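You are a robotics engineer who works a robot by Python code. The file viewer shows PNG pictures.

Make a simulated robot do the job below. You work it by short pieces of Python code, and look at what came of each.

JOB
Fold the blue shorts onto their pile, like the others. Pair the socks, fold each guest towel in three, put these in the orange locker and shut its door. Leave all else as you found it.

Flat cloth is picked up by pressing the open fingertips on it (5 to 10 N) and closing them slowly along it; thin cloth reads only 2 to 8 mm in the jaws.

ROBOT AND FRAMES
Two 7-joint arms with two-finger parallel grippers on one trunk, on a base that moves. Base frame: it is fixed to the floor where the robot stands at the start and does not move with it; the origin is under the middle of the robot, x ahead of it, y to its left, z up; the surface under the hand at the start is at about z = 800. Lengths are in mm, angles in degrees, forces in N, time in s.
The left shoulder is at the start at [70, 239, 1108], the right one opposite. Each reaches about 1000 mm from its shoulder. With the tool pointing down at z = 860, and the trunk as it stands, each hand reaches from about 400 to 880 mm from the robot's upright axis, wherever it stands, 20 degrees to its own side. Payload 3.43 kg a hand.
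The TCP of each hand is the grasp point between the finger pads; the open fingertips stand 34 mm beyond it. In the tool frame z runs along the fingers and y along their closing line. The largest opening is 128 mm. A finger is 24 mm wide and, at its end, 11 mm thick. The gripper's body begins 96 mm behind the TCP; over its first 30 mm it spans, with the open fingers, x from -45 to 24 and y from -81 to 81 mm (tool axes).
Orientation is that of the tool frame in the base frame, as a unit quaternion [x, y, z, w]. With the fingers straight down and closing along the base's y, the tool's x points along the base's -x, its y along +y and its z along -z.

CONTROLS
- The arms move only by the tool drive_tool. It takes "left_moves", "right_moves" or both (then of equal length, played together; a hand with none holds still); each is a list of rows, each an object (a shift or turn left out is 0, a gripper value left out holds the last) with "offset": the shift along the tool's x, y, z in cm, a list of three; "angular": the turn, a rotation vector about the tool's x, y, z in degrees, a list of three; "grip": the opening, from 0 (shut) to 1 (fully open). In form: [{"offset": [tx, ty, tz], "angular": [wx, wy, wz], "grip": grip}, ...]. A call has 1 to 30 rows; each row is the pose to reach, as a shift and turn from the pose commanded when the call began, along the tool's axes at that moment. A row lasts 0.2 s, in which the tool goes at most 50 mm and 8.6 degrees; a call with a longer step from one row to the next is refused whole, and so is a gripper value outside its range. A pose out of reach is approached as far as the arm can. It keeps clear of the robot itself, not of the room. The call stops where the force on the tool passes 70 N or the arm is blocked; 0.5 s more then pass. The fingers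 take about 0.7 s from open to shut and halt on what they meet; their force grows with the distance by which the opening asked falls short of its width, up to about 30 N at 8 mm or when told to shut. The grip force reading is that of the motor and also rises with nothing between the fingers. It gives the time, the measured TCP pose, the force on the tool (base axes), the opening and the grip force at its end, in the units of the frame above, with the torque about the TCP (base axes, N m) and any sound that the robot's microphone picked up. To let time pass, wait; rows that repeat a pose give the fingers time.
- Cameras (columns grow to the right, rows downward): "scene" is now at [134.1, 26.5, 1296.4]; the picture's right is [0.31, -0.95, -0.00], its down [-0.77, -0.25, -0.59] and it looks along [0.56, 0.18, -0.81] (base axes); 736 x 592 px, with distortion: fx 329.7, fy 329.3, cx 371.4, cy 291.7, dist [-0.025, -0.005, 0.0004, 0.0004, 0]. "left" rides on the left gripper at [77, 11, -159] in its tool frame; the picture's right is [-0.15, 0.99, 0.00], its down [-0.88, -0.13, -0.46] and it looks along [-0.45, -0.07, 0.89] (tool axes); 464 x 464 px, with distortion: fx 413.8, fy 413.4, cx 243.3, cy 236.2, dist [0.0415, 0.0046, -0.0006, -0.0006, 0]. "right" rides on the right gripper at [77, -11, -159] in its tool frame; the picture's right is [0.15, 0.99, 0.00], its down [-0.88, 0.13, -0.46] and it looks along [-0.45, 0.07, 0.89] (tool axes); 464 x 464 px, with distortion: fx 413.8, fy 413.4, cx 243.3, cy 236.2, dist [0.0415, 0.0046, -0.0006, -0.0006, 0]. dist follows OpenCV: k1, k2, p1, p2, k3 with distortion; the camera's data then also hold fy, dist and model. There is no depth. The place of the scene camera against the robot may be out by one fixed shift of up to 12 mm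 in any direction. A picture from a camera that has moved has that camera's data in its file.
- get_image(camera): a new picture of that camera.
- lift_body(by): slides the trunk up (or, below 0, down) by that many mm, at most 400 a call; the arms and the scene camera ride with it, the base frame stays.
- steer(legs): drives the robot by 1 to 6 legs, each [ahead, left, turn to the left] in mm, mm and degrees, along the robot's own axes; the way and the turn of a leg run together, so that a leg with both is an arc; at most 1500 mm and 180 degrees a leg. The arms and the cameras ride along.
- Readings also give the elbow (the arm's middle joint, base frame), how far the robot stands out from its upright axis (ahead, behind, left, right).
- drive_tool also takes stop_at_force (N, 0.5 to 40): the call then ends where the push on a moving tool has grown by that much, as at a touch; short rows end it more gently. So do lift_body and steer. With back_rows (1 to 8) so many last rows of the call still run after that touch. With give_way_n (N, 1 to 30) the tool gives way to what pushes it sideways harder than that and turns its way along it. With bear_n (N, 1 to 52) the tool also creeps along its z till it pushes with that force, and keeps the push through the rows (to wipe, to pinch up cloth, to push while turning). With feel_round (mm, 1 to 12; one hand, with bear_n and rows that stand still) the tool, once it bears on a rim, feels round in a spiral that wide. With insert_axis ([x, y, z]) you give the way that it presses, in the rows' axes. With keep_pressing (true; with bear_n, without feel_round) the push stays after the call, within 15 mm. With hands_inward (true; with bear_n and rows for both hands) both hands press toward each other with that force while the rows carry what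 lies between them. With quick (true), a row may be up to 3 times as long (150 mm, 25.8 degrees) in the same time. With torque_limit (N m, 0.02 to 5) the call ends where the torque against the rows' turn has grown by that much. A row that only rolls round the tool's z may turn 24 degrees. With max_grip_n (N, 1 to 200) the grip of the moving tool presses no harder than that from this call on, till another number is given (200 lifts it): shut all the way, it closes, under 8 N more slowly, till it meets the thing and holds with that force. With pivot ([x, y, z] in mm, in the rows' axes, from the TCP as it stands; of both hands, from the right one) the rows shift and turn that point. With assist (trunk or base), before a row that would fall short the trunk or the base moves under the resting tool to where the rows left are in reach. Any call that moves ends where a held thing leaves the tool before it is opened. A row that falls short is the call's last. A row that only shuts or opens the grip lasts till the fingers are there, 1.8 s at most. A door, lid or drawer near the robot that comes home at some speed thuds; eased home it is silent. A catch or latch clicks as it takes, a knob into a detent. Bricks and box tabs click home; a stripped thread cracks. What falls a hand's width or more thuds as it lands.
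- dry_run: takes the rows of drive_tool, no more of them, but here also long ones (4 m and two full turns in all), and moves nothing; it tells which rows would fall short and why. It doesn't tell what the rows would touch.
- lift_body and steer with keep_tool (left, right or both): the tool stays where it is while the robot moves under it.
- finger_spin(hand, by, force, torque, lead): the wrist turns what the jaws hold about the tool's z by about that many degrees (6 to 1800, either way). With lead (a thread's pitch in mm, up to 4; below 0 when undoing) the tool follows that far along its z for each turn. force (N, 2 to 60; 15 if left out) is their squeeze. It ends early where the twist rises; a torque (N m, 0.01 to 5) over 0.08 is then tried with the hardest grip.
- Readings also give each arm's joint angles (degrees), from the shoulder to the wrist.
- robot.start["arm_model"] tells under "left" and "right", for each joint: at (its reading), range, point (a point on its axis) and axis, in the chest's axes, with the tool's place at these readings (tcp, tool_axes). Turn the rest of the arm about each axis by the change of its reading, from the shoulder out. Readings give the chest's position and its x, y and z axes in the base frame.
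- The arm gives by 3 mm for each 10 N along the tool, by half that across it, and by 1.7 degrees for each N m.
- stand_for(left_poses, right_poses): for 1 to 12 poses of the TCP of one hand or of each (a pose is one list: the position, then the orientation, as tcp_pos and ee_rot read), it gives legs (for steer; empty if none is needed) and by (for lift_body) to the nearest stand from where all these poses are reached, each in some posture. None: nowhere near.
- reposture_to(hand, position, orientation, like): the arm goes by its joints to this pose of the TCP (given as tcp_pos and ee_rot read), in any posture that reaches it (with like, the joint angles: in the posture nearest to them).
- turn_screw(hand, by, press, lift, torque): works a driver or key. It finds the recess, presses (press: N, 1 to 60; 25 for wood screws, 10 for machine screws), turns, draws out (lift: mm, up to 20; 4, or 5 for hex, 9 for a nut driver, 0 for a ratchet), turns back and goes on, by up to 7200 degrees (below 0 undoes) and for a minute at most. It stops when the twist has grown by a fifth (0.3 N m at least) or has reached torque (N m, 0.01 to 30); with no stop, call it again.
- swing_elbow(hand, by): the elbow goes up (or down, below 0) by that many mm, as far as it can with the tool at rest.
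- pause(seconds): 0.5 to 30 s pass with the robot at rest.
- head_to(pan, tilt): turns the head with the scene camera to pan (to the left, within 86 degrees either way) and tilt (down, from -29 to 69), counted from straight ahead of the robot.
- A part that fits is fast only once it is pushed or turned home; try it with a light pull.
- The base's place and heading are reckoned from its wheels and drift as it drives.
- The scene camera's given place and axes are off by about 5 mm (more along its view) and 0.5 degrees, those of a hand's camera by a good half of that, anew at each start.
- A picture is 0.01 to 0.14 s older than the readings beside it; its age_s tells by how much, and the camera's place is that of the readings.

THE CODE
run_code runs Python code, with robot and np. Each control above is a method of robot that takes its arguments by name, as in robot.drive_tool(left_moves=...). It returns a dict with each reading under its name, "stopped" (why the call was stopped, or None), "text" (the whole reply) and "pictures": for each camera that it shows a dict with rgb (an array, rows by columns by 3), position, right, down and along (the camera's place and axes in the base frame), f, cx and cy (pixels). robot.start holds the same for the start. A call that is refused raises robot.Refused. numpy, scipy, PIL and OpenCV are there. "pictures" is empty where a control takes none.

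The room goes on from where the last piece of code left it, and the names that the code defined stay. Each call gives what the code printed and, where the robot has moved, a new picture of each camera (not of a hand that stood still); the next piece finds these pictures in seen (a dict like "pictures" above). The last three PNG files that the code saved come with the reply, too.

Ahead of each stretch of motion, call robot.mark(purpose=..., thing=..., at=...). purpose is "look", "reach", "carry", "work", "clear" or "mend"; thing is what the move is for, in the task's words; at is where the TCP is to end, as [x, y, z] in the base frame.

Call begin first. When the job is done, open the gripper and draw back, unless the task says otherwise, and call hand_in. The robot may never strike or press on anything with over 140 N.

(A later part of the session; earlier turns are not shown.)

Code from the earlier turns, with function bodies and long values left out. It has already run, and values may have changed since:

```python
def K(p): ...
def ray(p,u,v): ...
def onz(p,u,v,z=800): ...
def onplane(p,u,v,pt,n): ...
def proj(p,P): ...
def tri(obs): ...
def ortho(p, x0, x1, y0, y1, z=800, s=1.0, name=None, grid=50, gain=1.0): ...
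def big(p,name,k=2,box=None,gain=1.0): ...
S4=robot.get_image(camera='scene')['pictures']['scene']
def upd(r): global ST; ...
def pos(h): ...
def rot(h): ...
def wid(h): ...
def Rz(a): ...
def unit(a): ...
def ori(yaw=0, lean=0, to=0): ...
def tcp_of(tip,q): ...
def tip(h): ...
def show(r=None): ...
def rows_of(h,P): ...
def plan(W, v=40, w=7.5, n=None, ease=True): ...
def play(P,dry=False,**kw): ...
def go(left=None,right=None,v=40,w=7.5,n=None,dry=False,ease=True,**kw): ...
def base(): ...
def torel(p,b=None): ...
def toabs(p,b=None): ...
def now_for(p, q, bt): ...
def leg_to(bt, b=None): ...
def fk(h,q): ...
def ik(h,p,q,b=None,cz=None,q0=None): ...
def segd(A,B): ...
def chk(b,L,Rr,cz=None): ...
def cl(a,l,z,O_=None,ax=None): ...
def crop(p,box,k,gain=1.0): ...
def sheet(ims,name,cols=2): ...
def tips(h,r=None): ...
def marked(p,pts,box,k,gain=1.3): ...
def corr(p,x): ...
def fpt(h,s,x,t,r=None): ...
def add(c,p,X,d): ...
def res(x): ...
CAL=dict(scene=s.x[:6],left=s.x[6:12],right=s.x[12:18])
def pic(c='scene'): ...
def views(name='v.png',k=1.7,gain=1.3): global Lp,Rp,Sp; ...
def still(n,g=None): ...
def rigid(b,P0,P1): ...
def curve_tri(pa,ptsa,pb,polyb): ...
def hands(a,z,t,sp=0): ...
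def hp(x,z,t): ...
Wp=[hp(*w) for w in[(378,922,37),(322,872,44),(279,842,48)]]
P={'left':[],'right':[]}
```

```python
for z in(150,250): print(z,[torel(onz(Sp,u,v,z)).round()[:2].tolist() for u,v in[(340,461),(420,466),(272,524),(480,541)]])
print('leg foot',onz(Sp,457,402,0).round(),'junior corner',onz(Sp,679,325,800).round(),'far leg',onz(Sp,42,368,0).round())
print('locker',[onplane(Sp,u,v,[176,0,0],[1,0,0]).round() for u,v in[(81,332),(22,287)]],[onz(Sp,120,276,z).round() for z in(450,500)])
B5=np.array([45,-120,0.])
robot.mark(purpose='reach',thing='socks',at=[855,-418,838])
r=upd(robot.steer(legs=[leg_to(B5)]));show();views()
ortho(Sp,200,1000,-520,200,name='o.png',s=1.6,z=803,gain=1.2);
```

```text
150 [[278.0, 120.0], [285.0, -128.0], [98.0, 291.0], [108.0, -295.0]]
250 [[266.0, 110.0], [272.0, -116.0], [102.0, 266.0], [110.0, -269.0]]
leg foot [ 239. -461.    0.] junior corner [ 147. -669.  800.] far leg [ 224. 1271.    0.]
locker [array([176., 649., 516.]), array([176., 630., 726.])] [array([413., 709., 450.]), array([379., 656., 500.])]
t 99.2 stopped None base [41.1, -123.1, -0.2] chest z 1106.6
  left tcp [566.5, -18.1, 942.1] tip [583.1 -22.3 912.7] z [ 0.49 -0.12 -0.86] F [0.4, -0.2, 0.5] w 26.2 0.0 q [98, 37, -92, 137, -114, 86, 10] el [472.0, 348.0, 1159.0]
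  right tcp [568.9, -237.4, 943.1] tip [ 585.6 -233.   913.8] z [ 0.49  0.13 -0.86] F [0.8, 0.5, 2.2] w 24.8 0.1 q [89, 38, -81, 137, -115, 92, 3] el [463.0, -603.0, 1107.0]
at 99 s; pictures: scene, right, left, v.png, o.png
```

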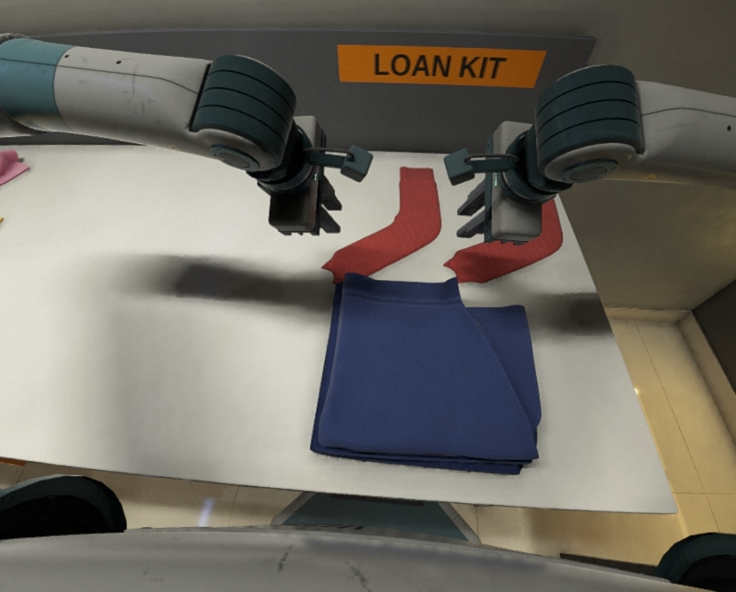

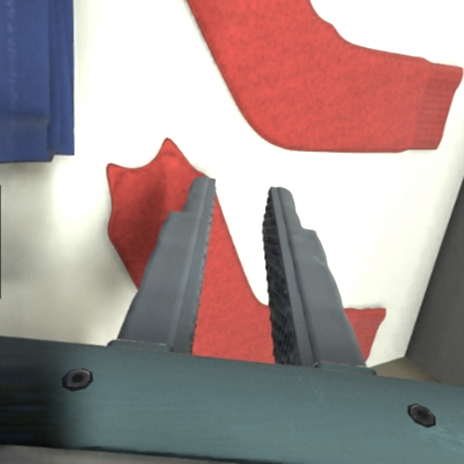

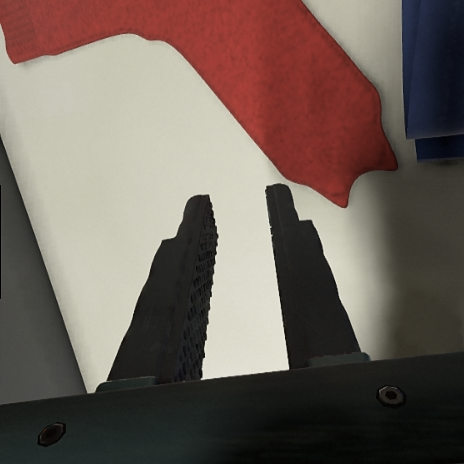

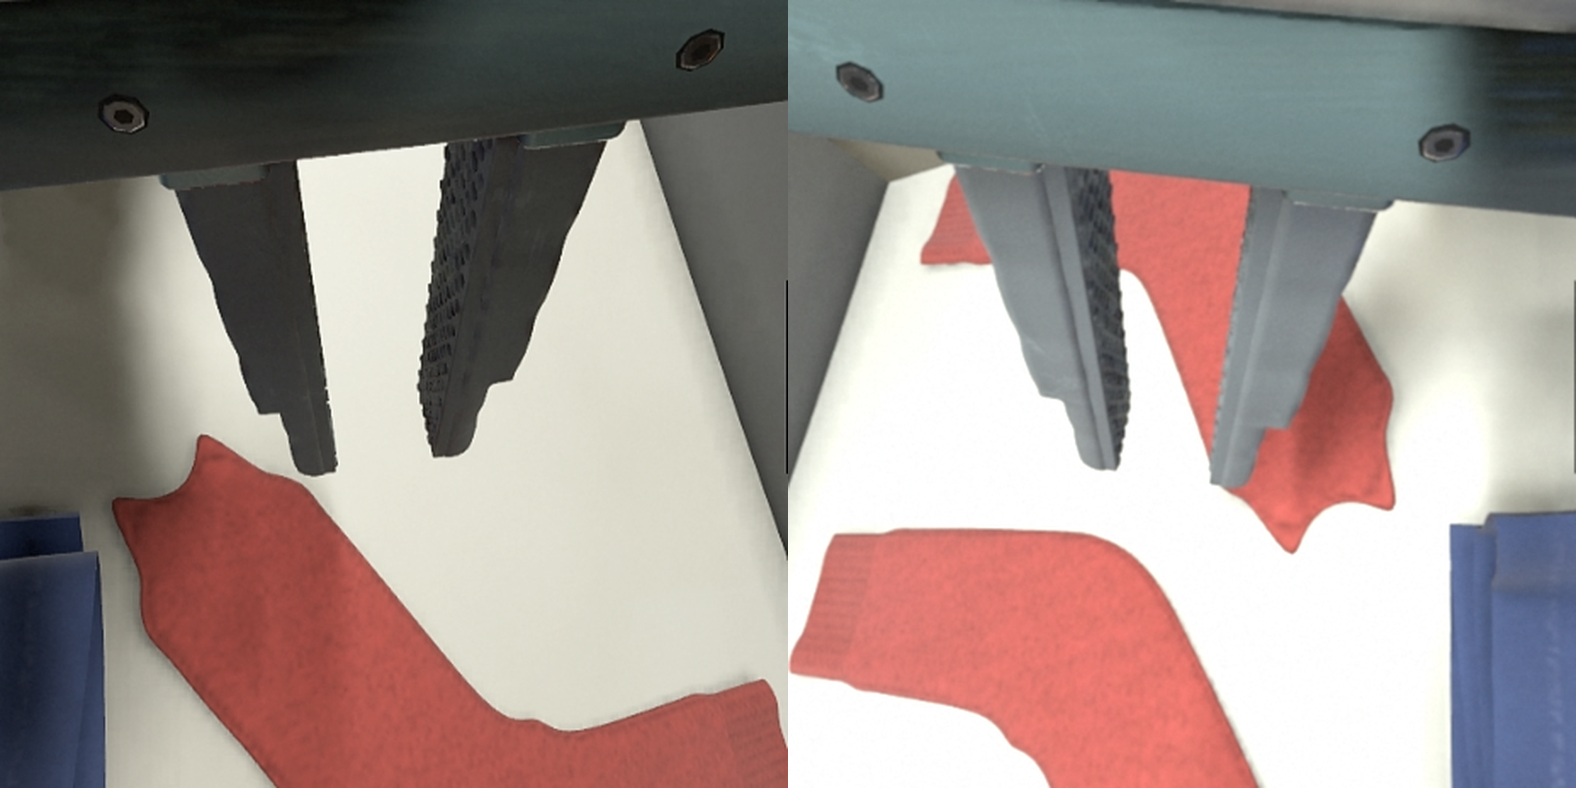

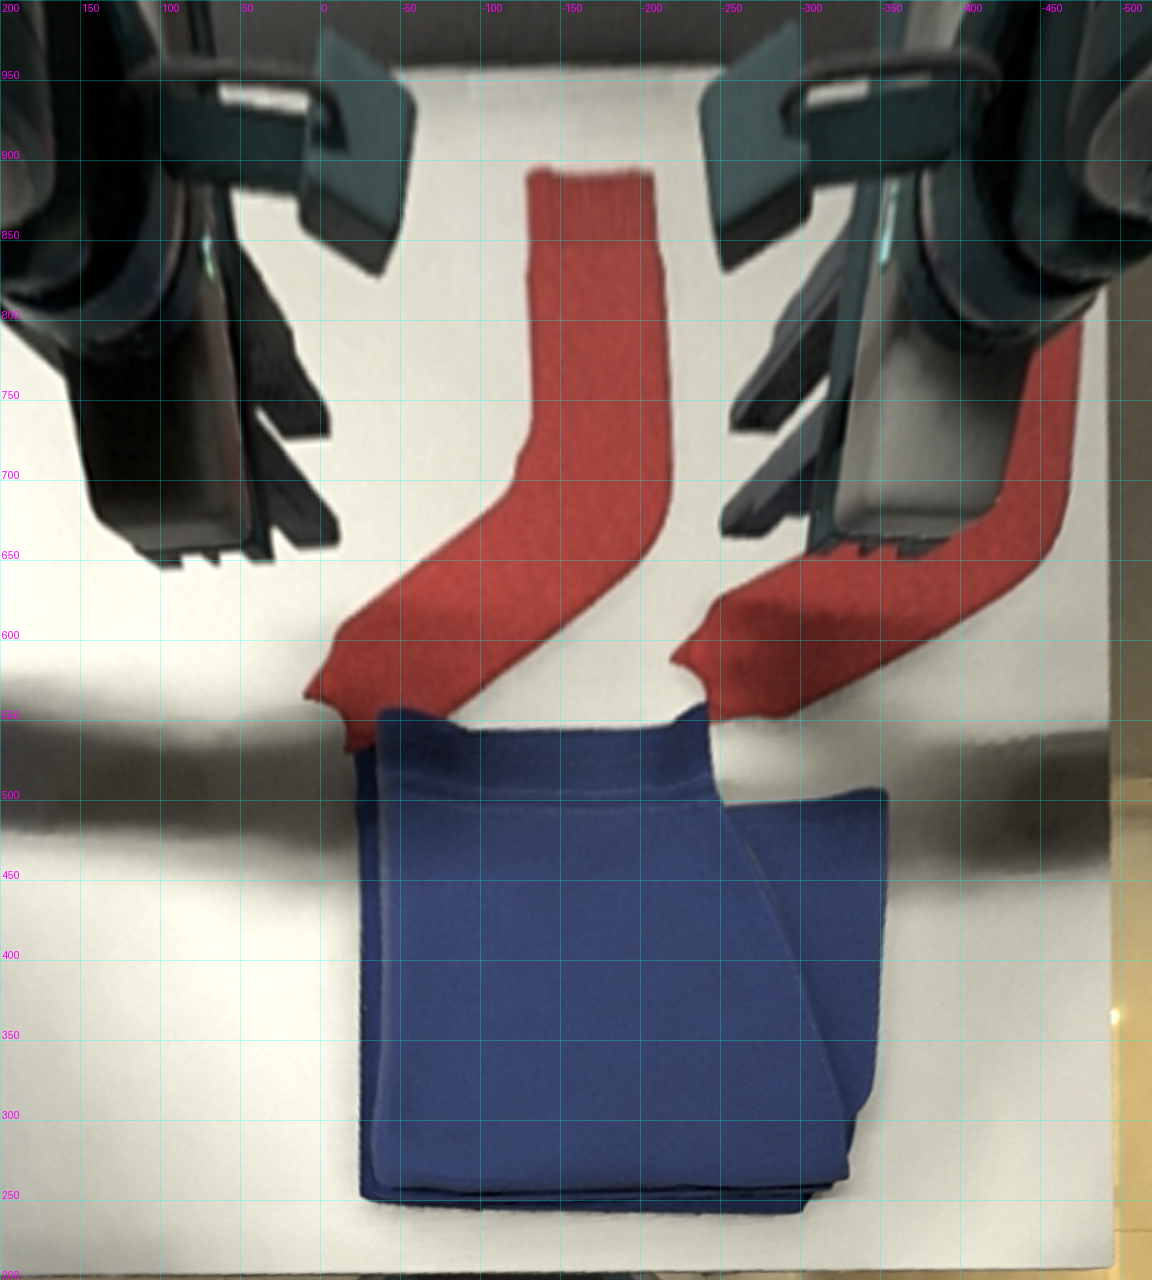

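```python
S_sock=Sp
print([onz(Rp,u,v,804).round() for u,v in[(167,138),(108,165),(386,309),(462,68),(438,149)]],[onz(Lp,u,v,804).round() for u,v in[(344,207),(397,169),(13,63)]])
qT=ori(119);qC=ori(-4,9,-4)
gT=np.array([594,-277,800.]);gC=np.array([856,-437,800.])
W=dict(left=[(tcp_of([592,-190,895],ori(110,10,-10)),ori(110,10,-10),32),(tcp_of(gT+[0,6,48],qT),qT,34),(tcp_of(gT+[0,0,20],qT),qT,34)],
       right=[(tcp_of([770,-395,895],ori(-35,16,0)),ori(-35,16,0),32),(tcp_of(gC+[-6,0,48],qC),qC,34),(tcp_of(gC+[-2,0,20],qC),qC,34)])
chk(base(),W['left'][-1],W['right'][-1])
chk(base(),(tcp_of([578,-43,812],ori(126)),ori(126)),(tcp_of([859,-170,812],ori(3,12,3)),ori(3,12,3)))
P=plan(W,w=8);play(P,dry=True)
```

```text
[array([ 588., -219.,  804.]), array([ 549., -240.,  804.]), array([ 882., -401.,  804.]), array([ 884., -131.,  804.]), array([ 887., -209.,  804.])] [array([569.,  10., 804.]), array([533., -16., 804.]), array([ 894., -130.,  804.])]
   left err 0.0 [86, -3, -89, 83, -94, 91, 26] rel tcp [ 553. -152.  854.] el [ 500.  182. 1086.] wr [ 553. -152. 1090.]
   right err 0.0 [85, 31, -83, 58, -101, 84, -149] rel tcp [ 809. -311.  854.] el [ 457. -433. 1080.] wr [ 772. -308. 1087.]
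   arms apart 226
   left err 0.0 [88, 28, -92, 112, -93, 88, 30] rel tcp [537.  82. 846.] el [ 467.  413. 1098.] wr [ 537.   82. 1082.]
   right err 0.0 [85, 7, -86, 53, -104, 81, -137] rel tcp [811. -44. 845.] el [ 502. -264. 1078.] wr [ 762.  -47. 1076.]
   arms apart 244
every row is in reach
at 99 s; pictures: scene
```

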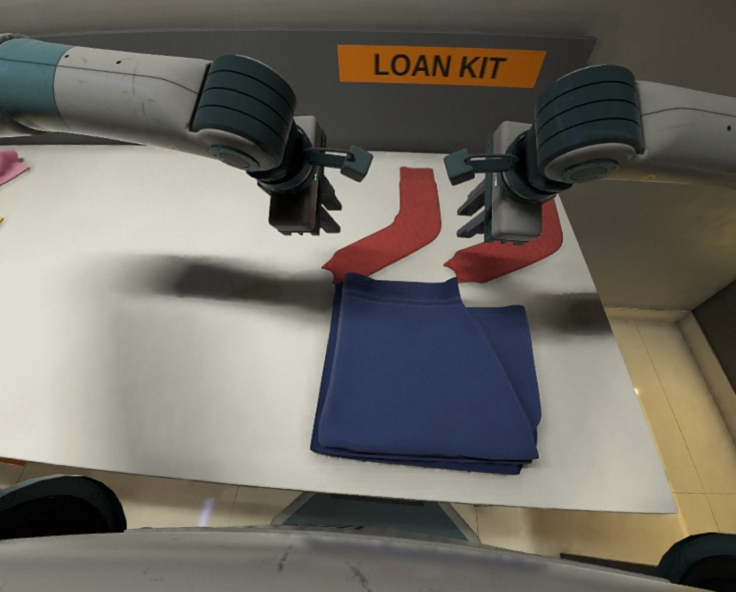

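```python
qC=ori(-4,4,-4);gC=np.array([852,-437,800.])
W=dict(left=[(tcp_of([592,-190,895],ori(110,10,-10)),ori(110,10,-10),32),(tcp_of(gT+[0,6,48],qT),qT,36),(tcp_of(gT+[0,0,12],qT),qT,36)],
       right=[(tcp_of([770,-395,895],ori(-35,14,0)),ori(-35,14,0),32),(tcp_of(gC+[-6,0,48],qC),qC,36),(tcp_of(gC+[-1,0,12],qC),qC,36)])
r=play(plan(W,w=8));show()
if not r['stopped']:
    r=upd(robot.drive_tool(left_moves=still(5),right_moves=still(5),bear_n=7));show()
views()
```

```text
t 103.4 stopped None base [41.1, -123.1, -0.2] chest z 1105.9
  left tcp [594.4, -277.3, 846.3] tip [ 594.4 -277.3  812.3] z [ 0.  0. -1.] F [0.5, 0.0, 0.4] w 35.3 0.1 q [88, -3, -91, 83, -92, 88, 26] el [537.0, 59.0, 1094.0]
  right tcp [848.8, -437.0, 846.1] tip [ 851.  -437.1  812.2] z [ 0.07 -0.   -1.  ] F [0.3, -0.1, 0.3] w 36.8 0.1 q [88, 27, -88, 50, -94, 86, -154] el [503.0, -530.0, 1091.0]
  > left joints allow a turn about the tool's z of: [190.0, -150.0]
  > right joints allow a turn about the tool's z of: [320.0, -10.0]
t 104.9 stopped None base [41.1, -123.1, -0.2] chest z 1106.1
  left tcp [594.0, -277.3, 836.4] tip [ 594.1 -277.3  802.4] z [ 0. -0. -1.] F [0.4, 0.3, 7.0] w 35.3 0.0 q [88, -3, -92, 83, -92, 88, 26] el [537.0, 58.0, 1088.0]
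  right tcp [849.4, -436.6, 837.0] tip [ 852.  -436.7  803.1] z [ 0.08 -0.   -1.  ] F [-0.4, 0.5, 4.8] w 35.7 0.1 q [87, 27, -88, 50, -94, 84, -154] el [503.0, -530.0, 1086.0]
  > left joints allow a turn about the tool's z of: [190.0, -150.0]
  > right joints allow a turn about the tool's z of: [330.0, -10.0]
at 105 s; pictures: scene, right, left, v.png
```

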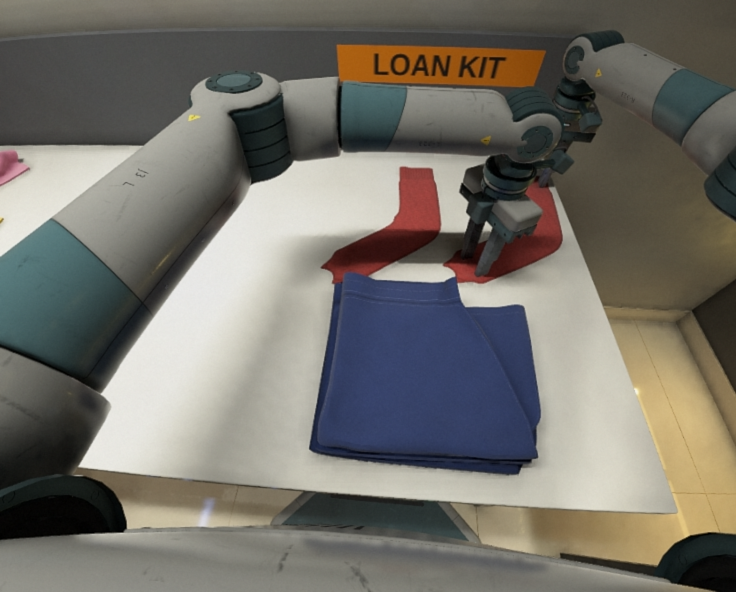

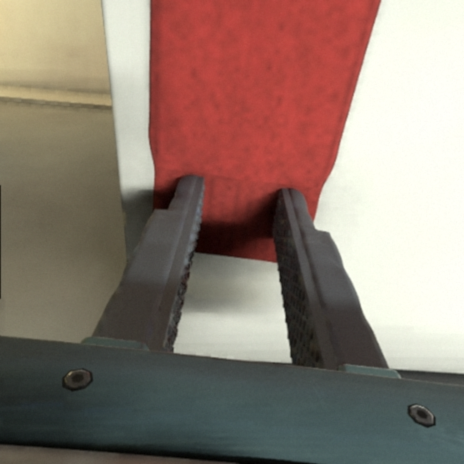

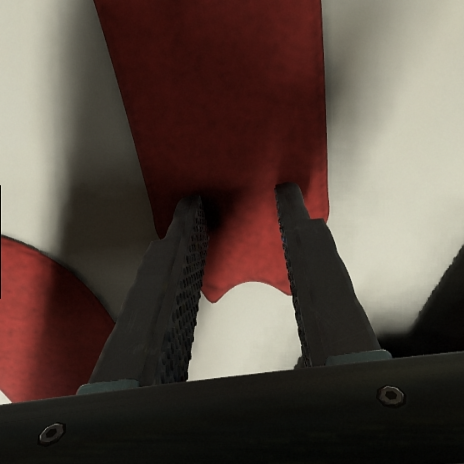

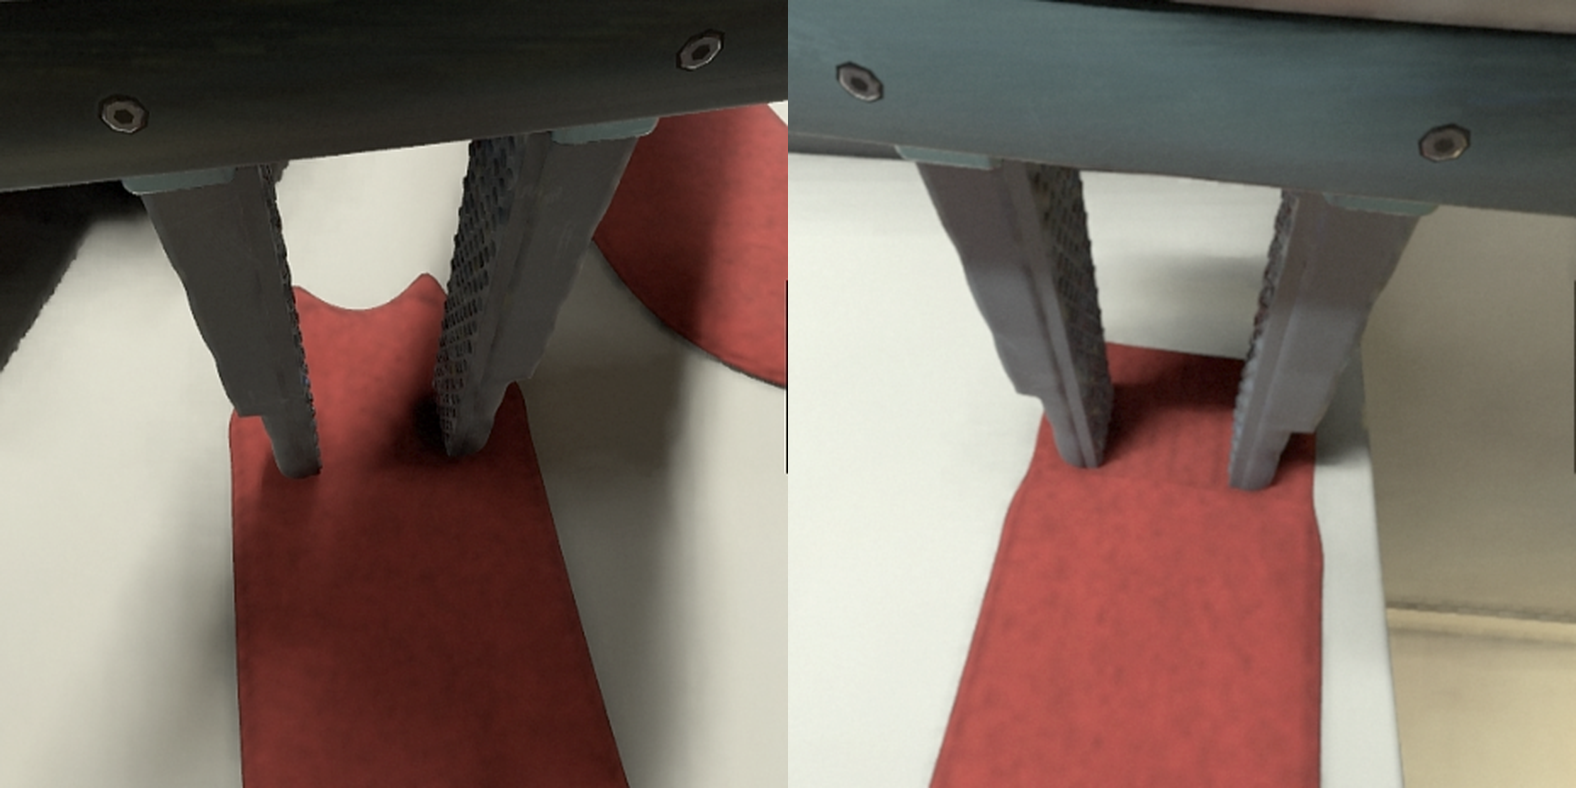

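```python
g=[36,28,20,12,0]
r=upd(robot.drive_tool(left_moves=still(5,g),right_moves=still(5,g),bear_n=7));show()
assert wid('left')>1.5 and wid('right')>1.5
robot.mark(purpose='carry',thing='right sock onto the left sock',at=[856,-171,845])
fT=np.array([581.5,-45,0]);fC=np.array([856,-171,0.]);nn=np.array([-.417,-.909,0])
qT2=ori(126);qC2=ori(3,11,3)
tT=tip('left');tC=tip('right')
W=dict(left=[(tcp_of(tT+[4,0,70],qT),qT,0),(tcp_of([572,-230,935],qT),qT,0),(tcp_of(fT+nn*108+[0,0,940],qT2),qT2,0)],
       right=[(tcp_of(tC+[-4,0,70],qC),qC,0),(tcp_of([832,-375,935],qC),qC,0),(tcp_of(fC+nn*108+[0,0,940],qC2),qC2,0)])
P=plan(W,v=26)
for h in P: P[h]=[(p,q_,0) for p,q_,g in P[h]]
r=play(P);show();views();big(Sp,'a.png',gain=1.5,k=4,box=(280,80,600,320))
```

```text
t 112.5 stopped None base [41.1, -123.1, -0.2] chest z 1106.0
  left tcp [593.9, -277.5, 836.4] tip [ 594.  -277.6  802.4] z [ 0. -0. -1.] F [0.3, 0.1, 7.2] w 4.2 7.8 q [88, -3, -92, 83, -92, 88, 26] el [537.0, 58.0, 1088.0]
  right tcp [849.4, -436.5, 836.8] tip [ 851.7 -436.6  802.9] z [ 0.07 -0.   -1.  ] F [1.3, 0.3, 6.5] w 3.5 30.0 q [87, 27, -88, 49, -94, 85, -154] el [504.0, -528.0, 1086.0]
  > left joints allow a turn about the tool's z of: [190.0, -150.0]
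  > right joints allow a turn about the tool's z of: [330.0, -10.0]
t 115.6 stopped None base [41.1, -123.1, -0.2] chest z 1105.9
  left tcp [537.2, -142.9, 971.8] tip [ 537.1 -142.9  937.8] z [-0.  0. -1.] F [0.6, -0.4, 0.1] w 4.2 7.6 q [98, 15, -83, 109, -80, 96, 41] el [531.0, 193.0, 1168.0]
  right tcp [803.6, -269.3, 969.2] tip [ 810.1 -269.   935.8] z [ 0.19  0.01 -0.98] F [0.7, -0.1, 0.6] w 3.5 30.0 q [96, 23, -86, 73, -95, 91, -134] el [512.0, -502.0, 1154.0]
  > left joints allow a turn about the tool's z of: [210.0, -180.0]
  > right joints allow a turn about the tool's z of: [310.0, -30.0]
at 116 s; pictures: scene, right, left, v.png, a.png
```

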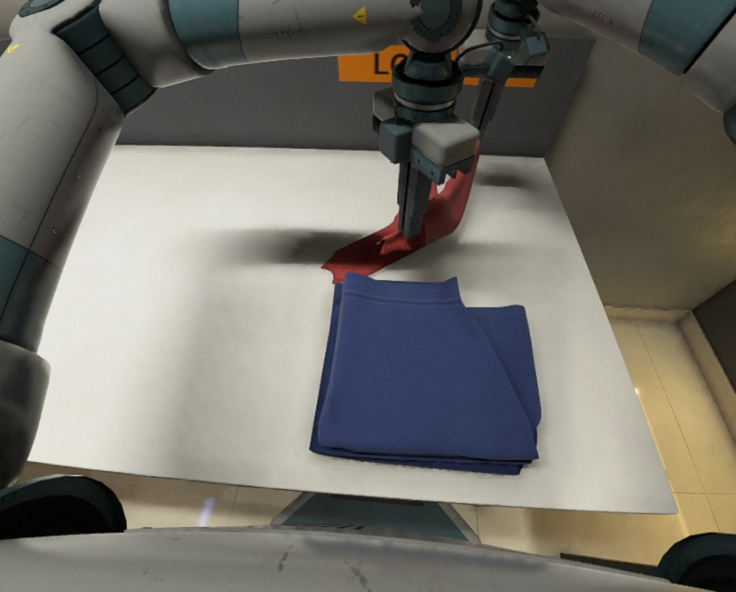

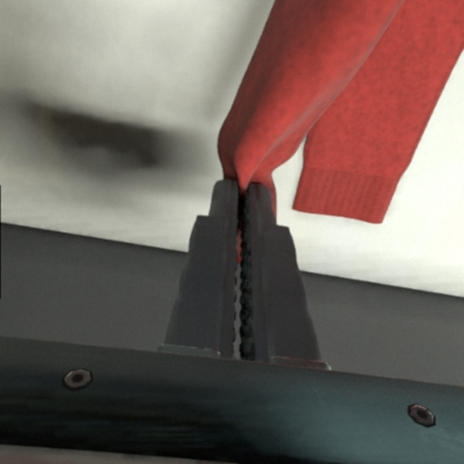

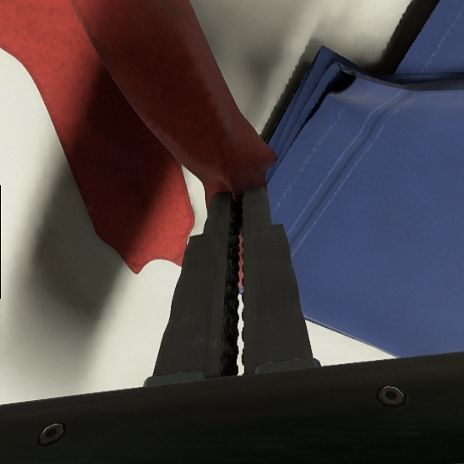

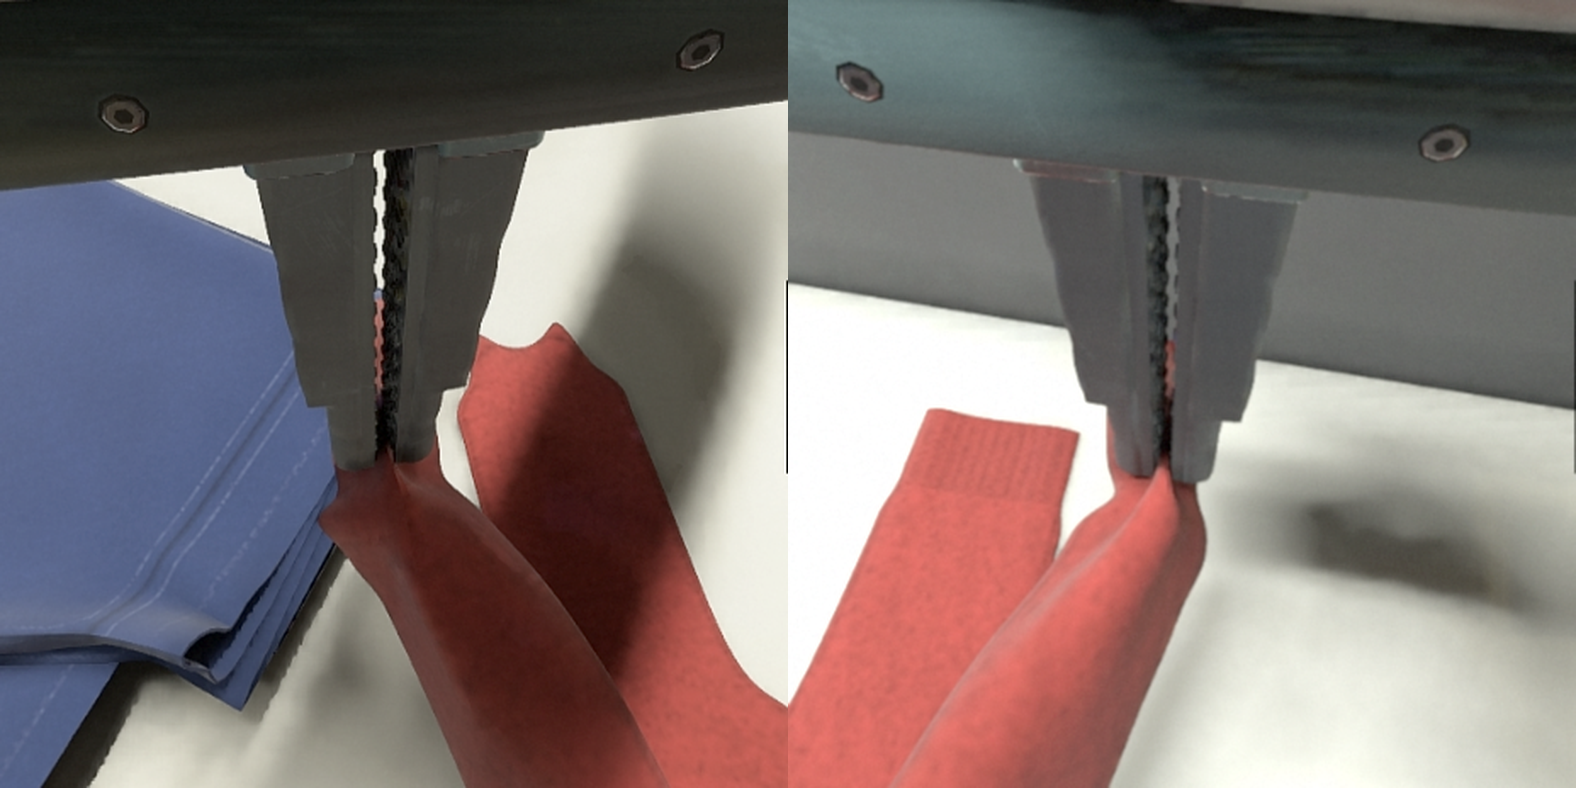

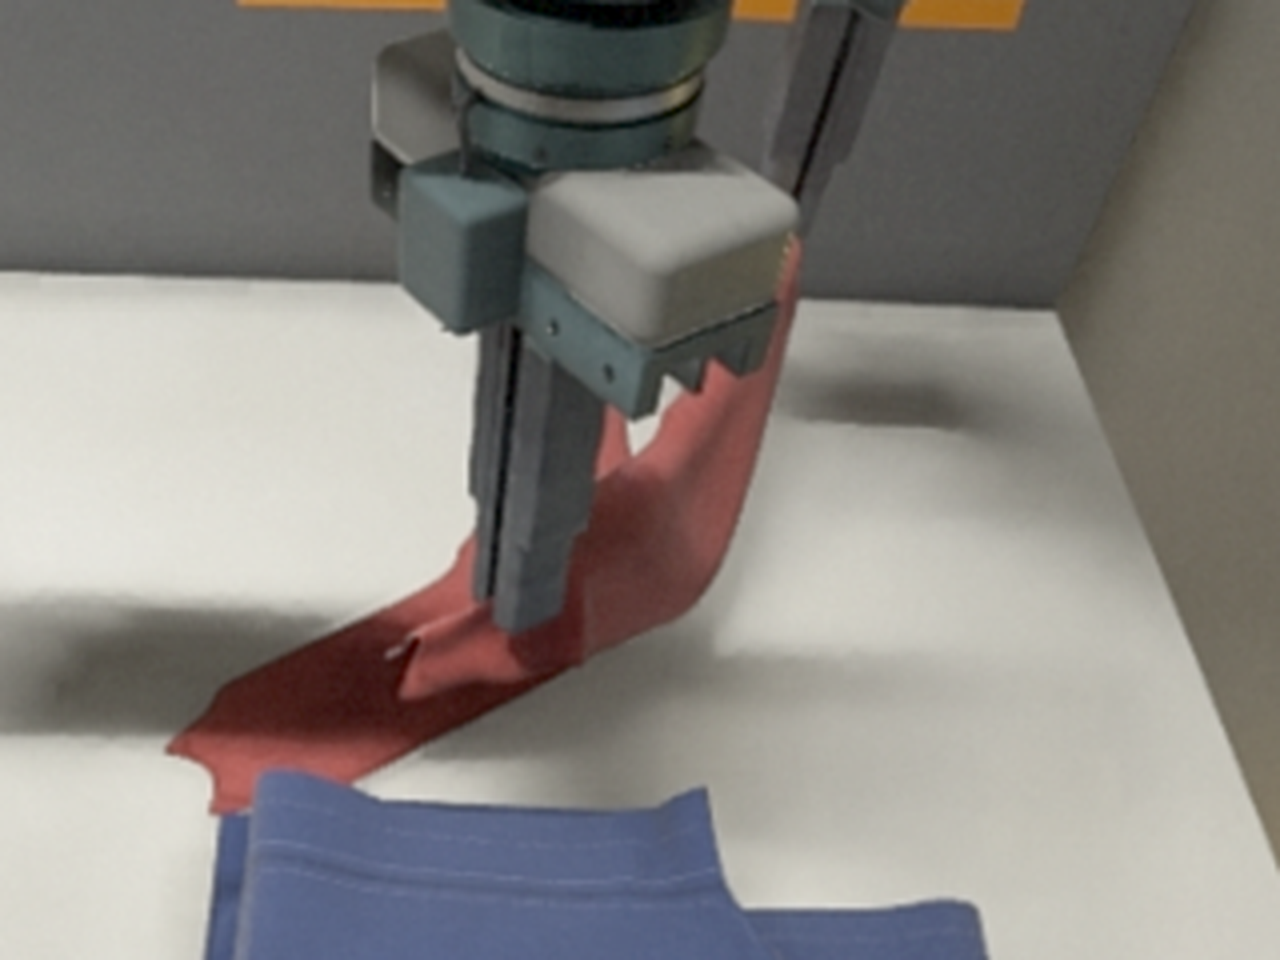

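```python
W=dict(left=[(tcp_of(fT+nn*62+[8,0,898],qT2),qT2,None),(tcp_of(fT+nn*22+[7,0,855],qT2),qT2,None),(tcp_of(fT+[0,0,813],qT2),qT2,None)],
       right=[(tcp_of(fC+nn*62+[0,0,896],qC2),qC2,None),(tcp_of(fC+nn*22+[0,0,853],qC2),qC2,None),(tcp_of(fC+[0,0,814],qC2),qC2,None)])
r=play(plan(W,v=18));show();views();big(Sp,'a.png',gain=1.5,k=4,box=(280,80,600,320))
```

```text
t 119.1 stopped None base [41.1, -123.1, -0.2] chest z 1105.9
  left tcp [580.6, -43.6, 846.5] tip [580.5 -43.5 812.5] z [-0.  0. -1.] F [0.7, 0.1, 0.6] w 4.2 7.7 q [87, 28, -89, 111, -93, 90, 30] el [507.0, 287.0, 1085.0]
  right tcp [849.8, -170.6, 847.4] tip [ 856.3 -170.3  814. ] z [ 0.19  0.01 -0.98] F [0.4, 0.2, 1.2] w 3.5 29.9 q [88, 8, -89, 53, -100, 81, -138] el [537.0, -387.0, 1090.0]
  > left joints allow a turn about the tool's z of: [200.0, -140.0]
  > right joints allow a turn about the tool's z of: [330.0, -30.0]
at 119 s; pictures: scene, right, left, v.png, a.png
```

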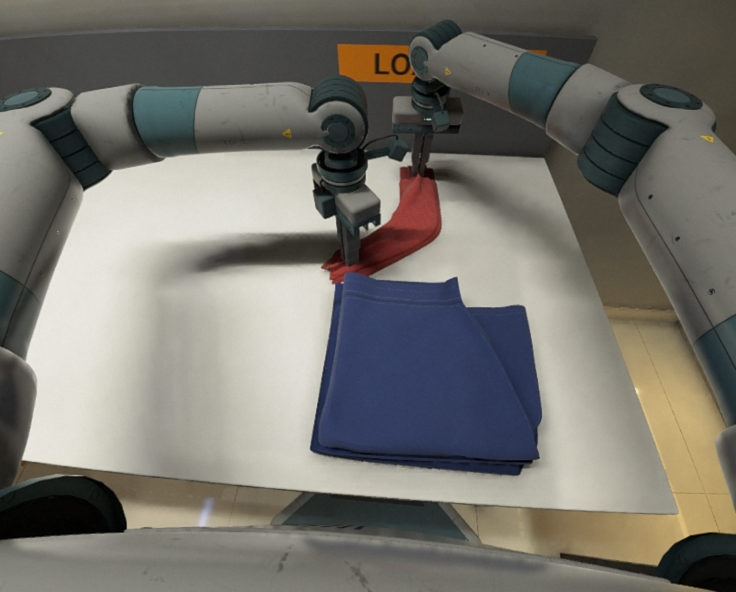

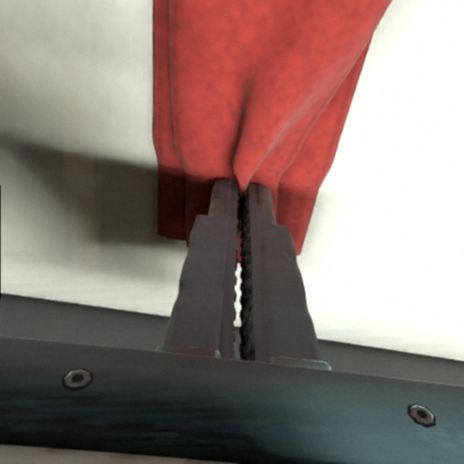

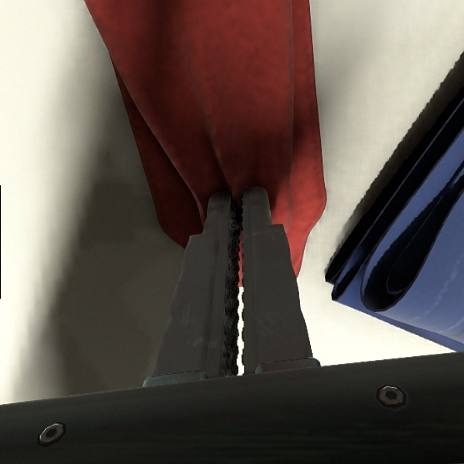

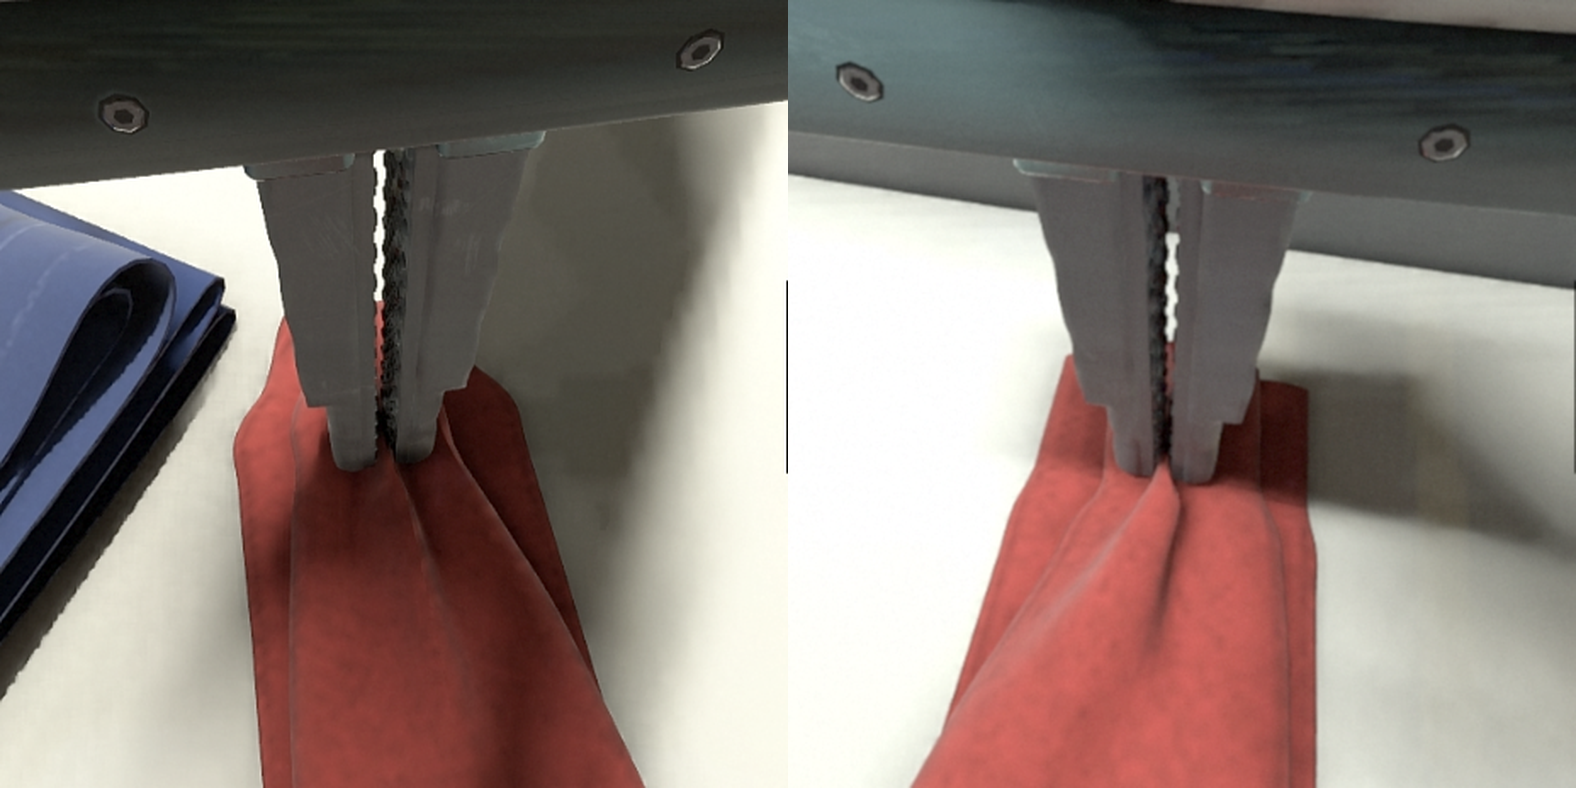

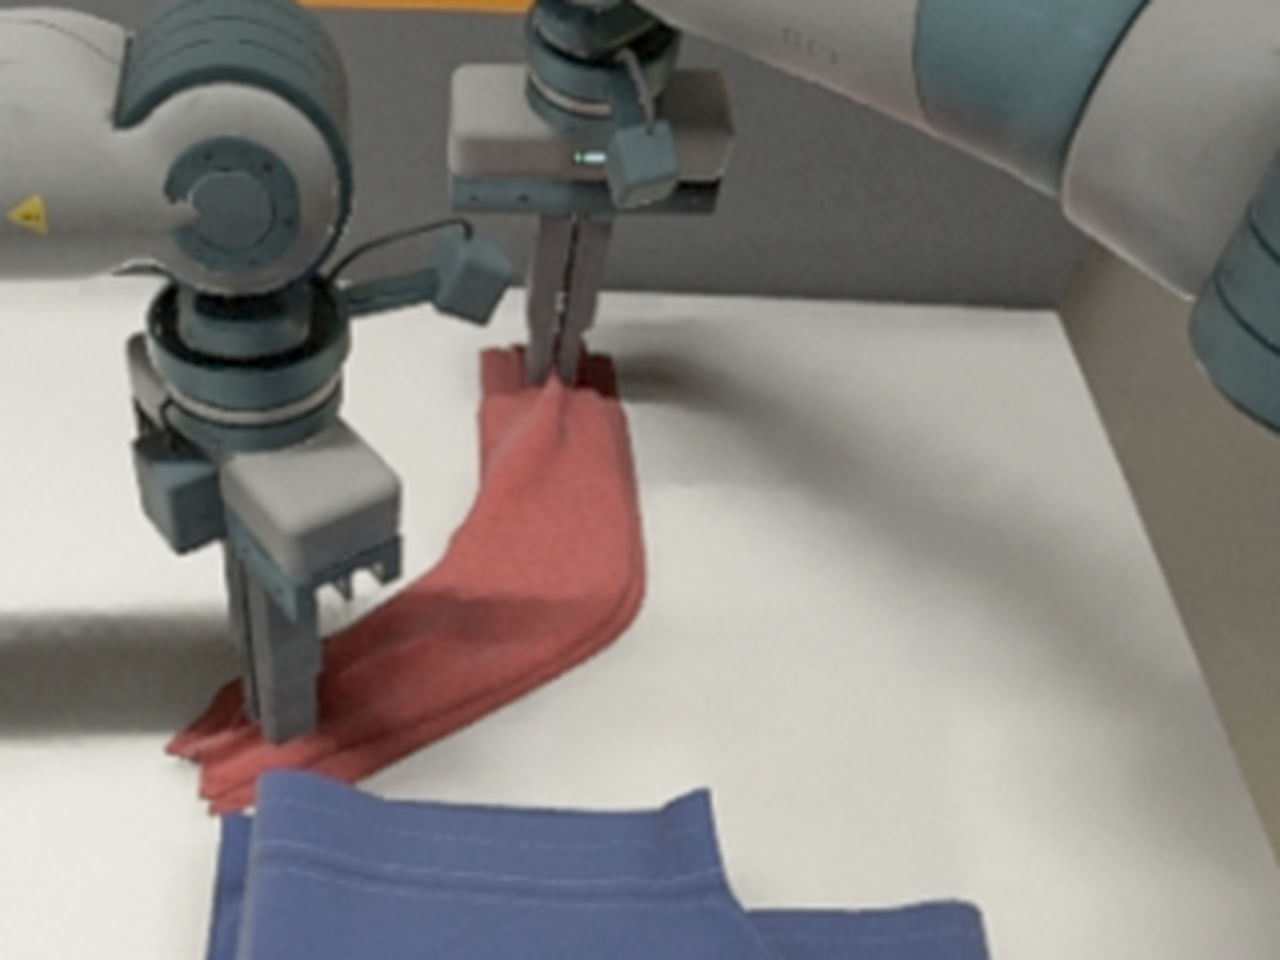

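```python
robot.mark(purpose='clear',thing='socks',at=[560,100,980])
P={'left':[],'right':[]}
for z,g in[(810,None),(808,10),(808,20),(808,30),(809,34),(816,34),(835,34)]:
    P['left'].append((tcp_of(fT+[0,0,z],qT2),qT2,g));P['right'].append((tcp_of(fC+[0,0,z+2],qC2),qC2,g))
r=play(P);show()
# on to a carrying pose that leaves the view free
qa=ori(70,10,0);qb=ori(-30,10,0)
r=go(left=[(tcp_of([585,-20,900],ori(115)),ori(115),36),(tcp_of([560,150,950],qa),qa,40)],right=[(tcp_of([820,-195,905],qC2),qC2,36),(tcp_of([580,-400,950],qb),qb,40)]);show()
Sp=pic();ortho(Sp,200,1000,-520,200,name='o.png',s=1.6,z=806,gain=1.3);
```

```text
t 130.7 stopped None base [41.1, -123.1, -0.2] chest z 1105.9
  left tcp [581.6, -45.8, 868.8] tip [581.6 -45.8 834.8] z [ 0.  0. -1.] F [0.5, 0.0, 0.0] w 33.6 0.1 q [88, 28, -88, 111, -91, 92, 30] el [508.0, 285.0, 1097.0]
  right tcp [849.4, -172.0, 869.5] tip [ 855.8 -171.8  836.1] z [ 0.19  0.01 -0.98] F [0.4, 0.4, 0.2] w 34.3 0.0 q [89, 8, -89, 53, -99, 82, -138] el [538.0, -388.0, 1102.0]
  > left joints allow a turn about the tool's z of: [200.0, -140.0]
  > right joints allow a turn about the tool's z of: [310.0, -30.0]
t 133.8 stopped None base [41.1, -123.1, -0.2] chest z 1105.9
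  left tcp [553.8, 149.6, 983.4] tip [559.8 149.6 949.9] z [ 0.18 -0.   -0.98] F [0.0, -0.6, 0.1] w 39.5 0.0 q [97, 56, -78, 126, -87, 98, -39] el [379.0, 454.0, 1143.0]
  right tcp [573.4, -401.3, 981.9] tip [ 579.5 -401.3  948.5] z [ 0.18 -0.   -0.98] F [0.8, 0.1, 0.8] w 40.2 0.1 q [98, 55, -82, 122, -88, 96, -83] el [374.0, -696.0, 1150.0]
  > left joints allow a turn about the tool's z of: [130.0, -210.0]
  > right joints allow a turn about the tool's z of: [250.0, -80.0]
at 134 s; pictures: scene, right, left, o.png
```

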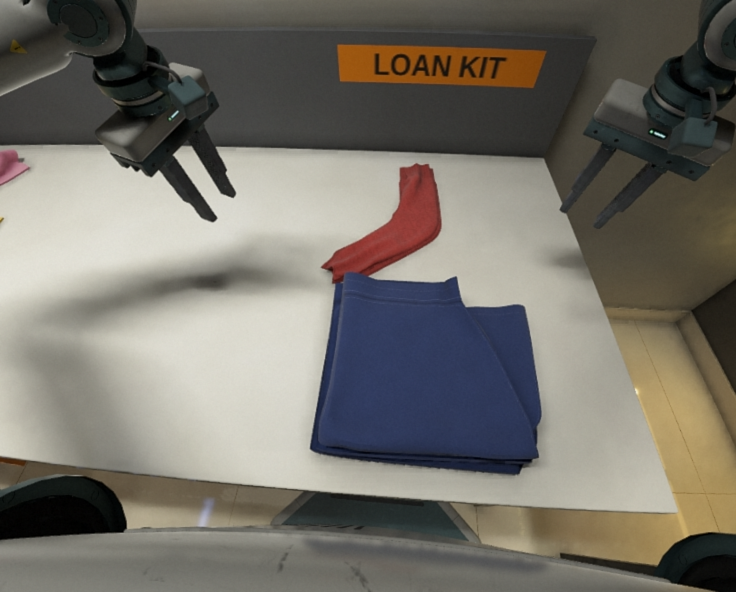

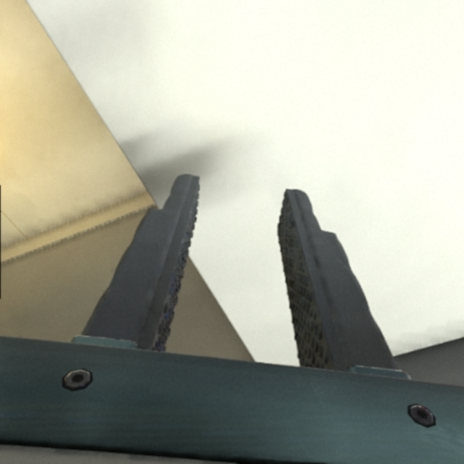

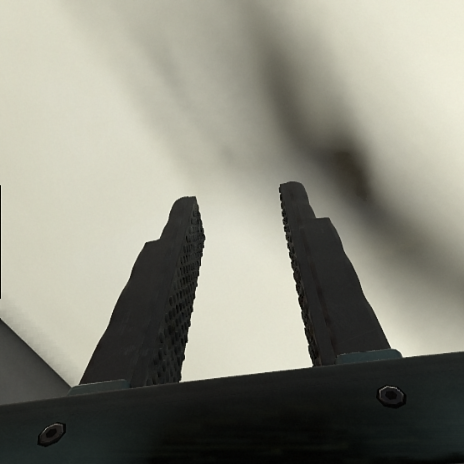

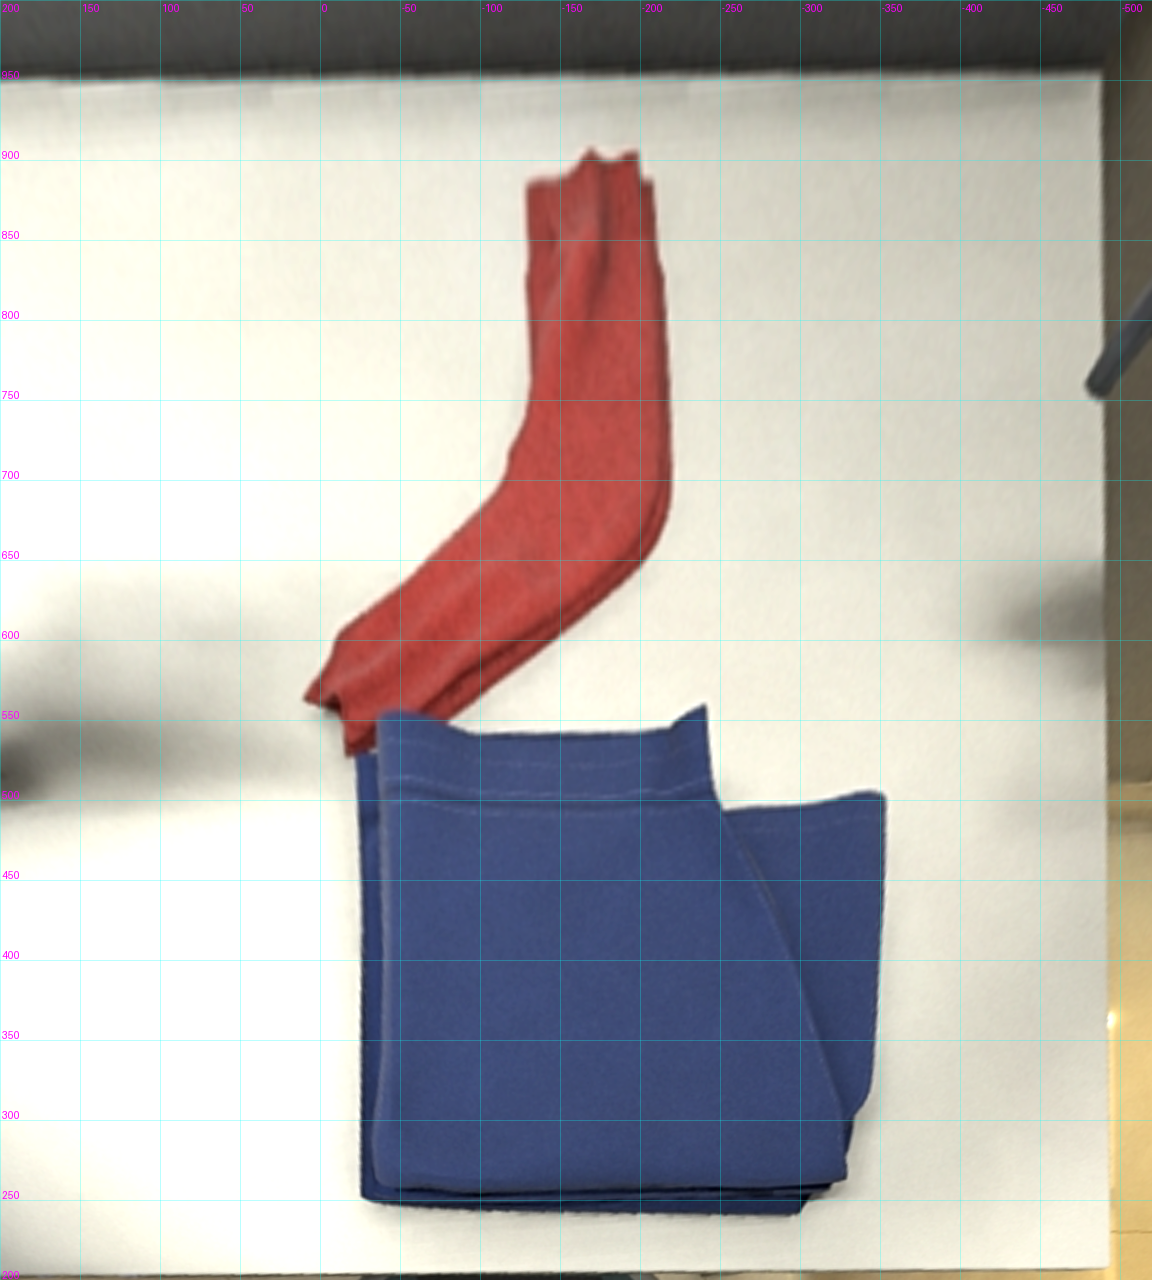

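```python
S4c=corr(S4,CAL['scene'])
print([onz(S4c,33,344,z).round() for z in(0,400,800)])
robot.mark(purpose='look',thing='way to the orange locker',at=pos('left').round().tolist())
upd(robot.head_to(pan=86,tilt=28))
S6=pic();big(S6,'a.png',gain=1.6)
```

```text
[array([-2727.,  2787.,     0.]), array([-1899.,  1995.,   400.]), array([-1071.,  1203.,   800.])]
at 136 s; pictures: scene, a.png
```

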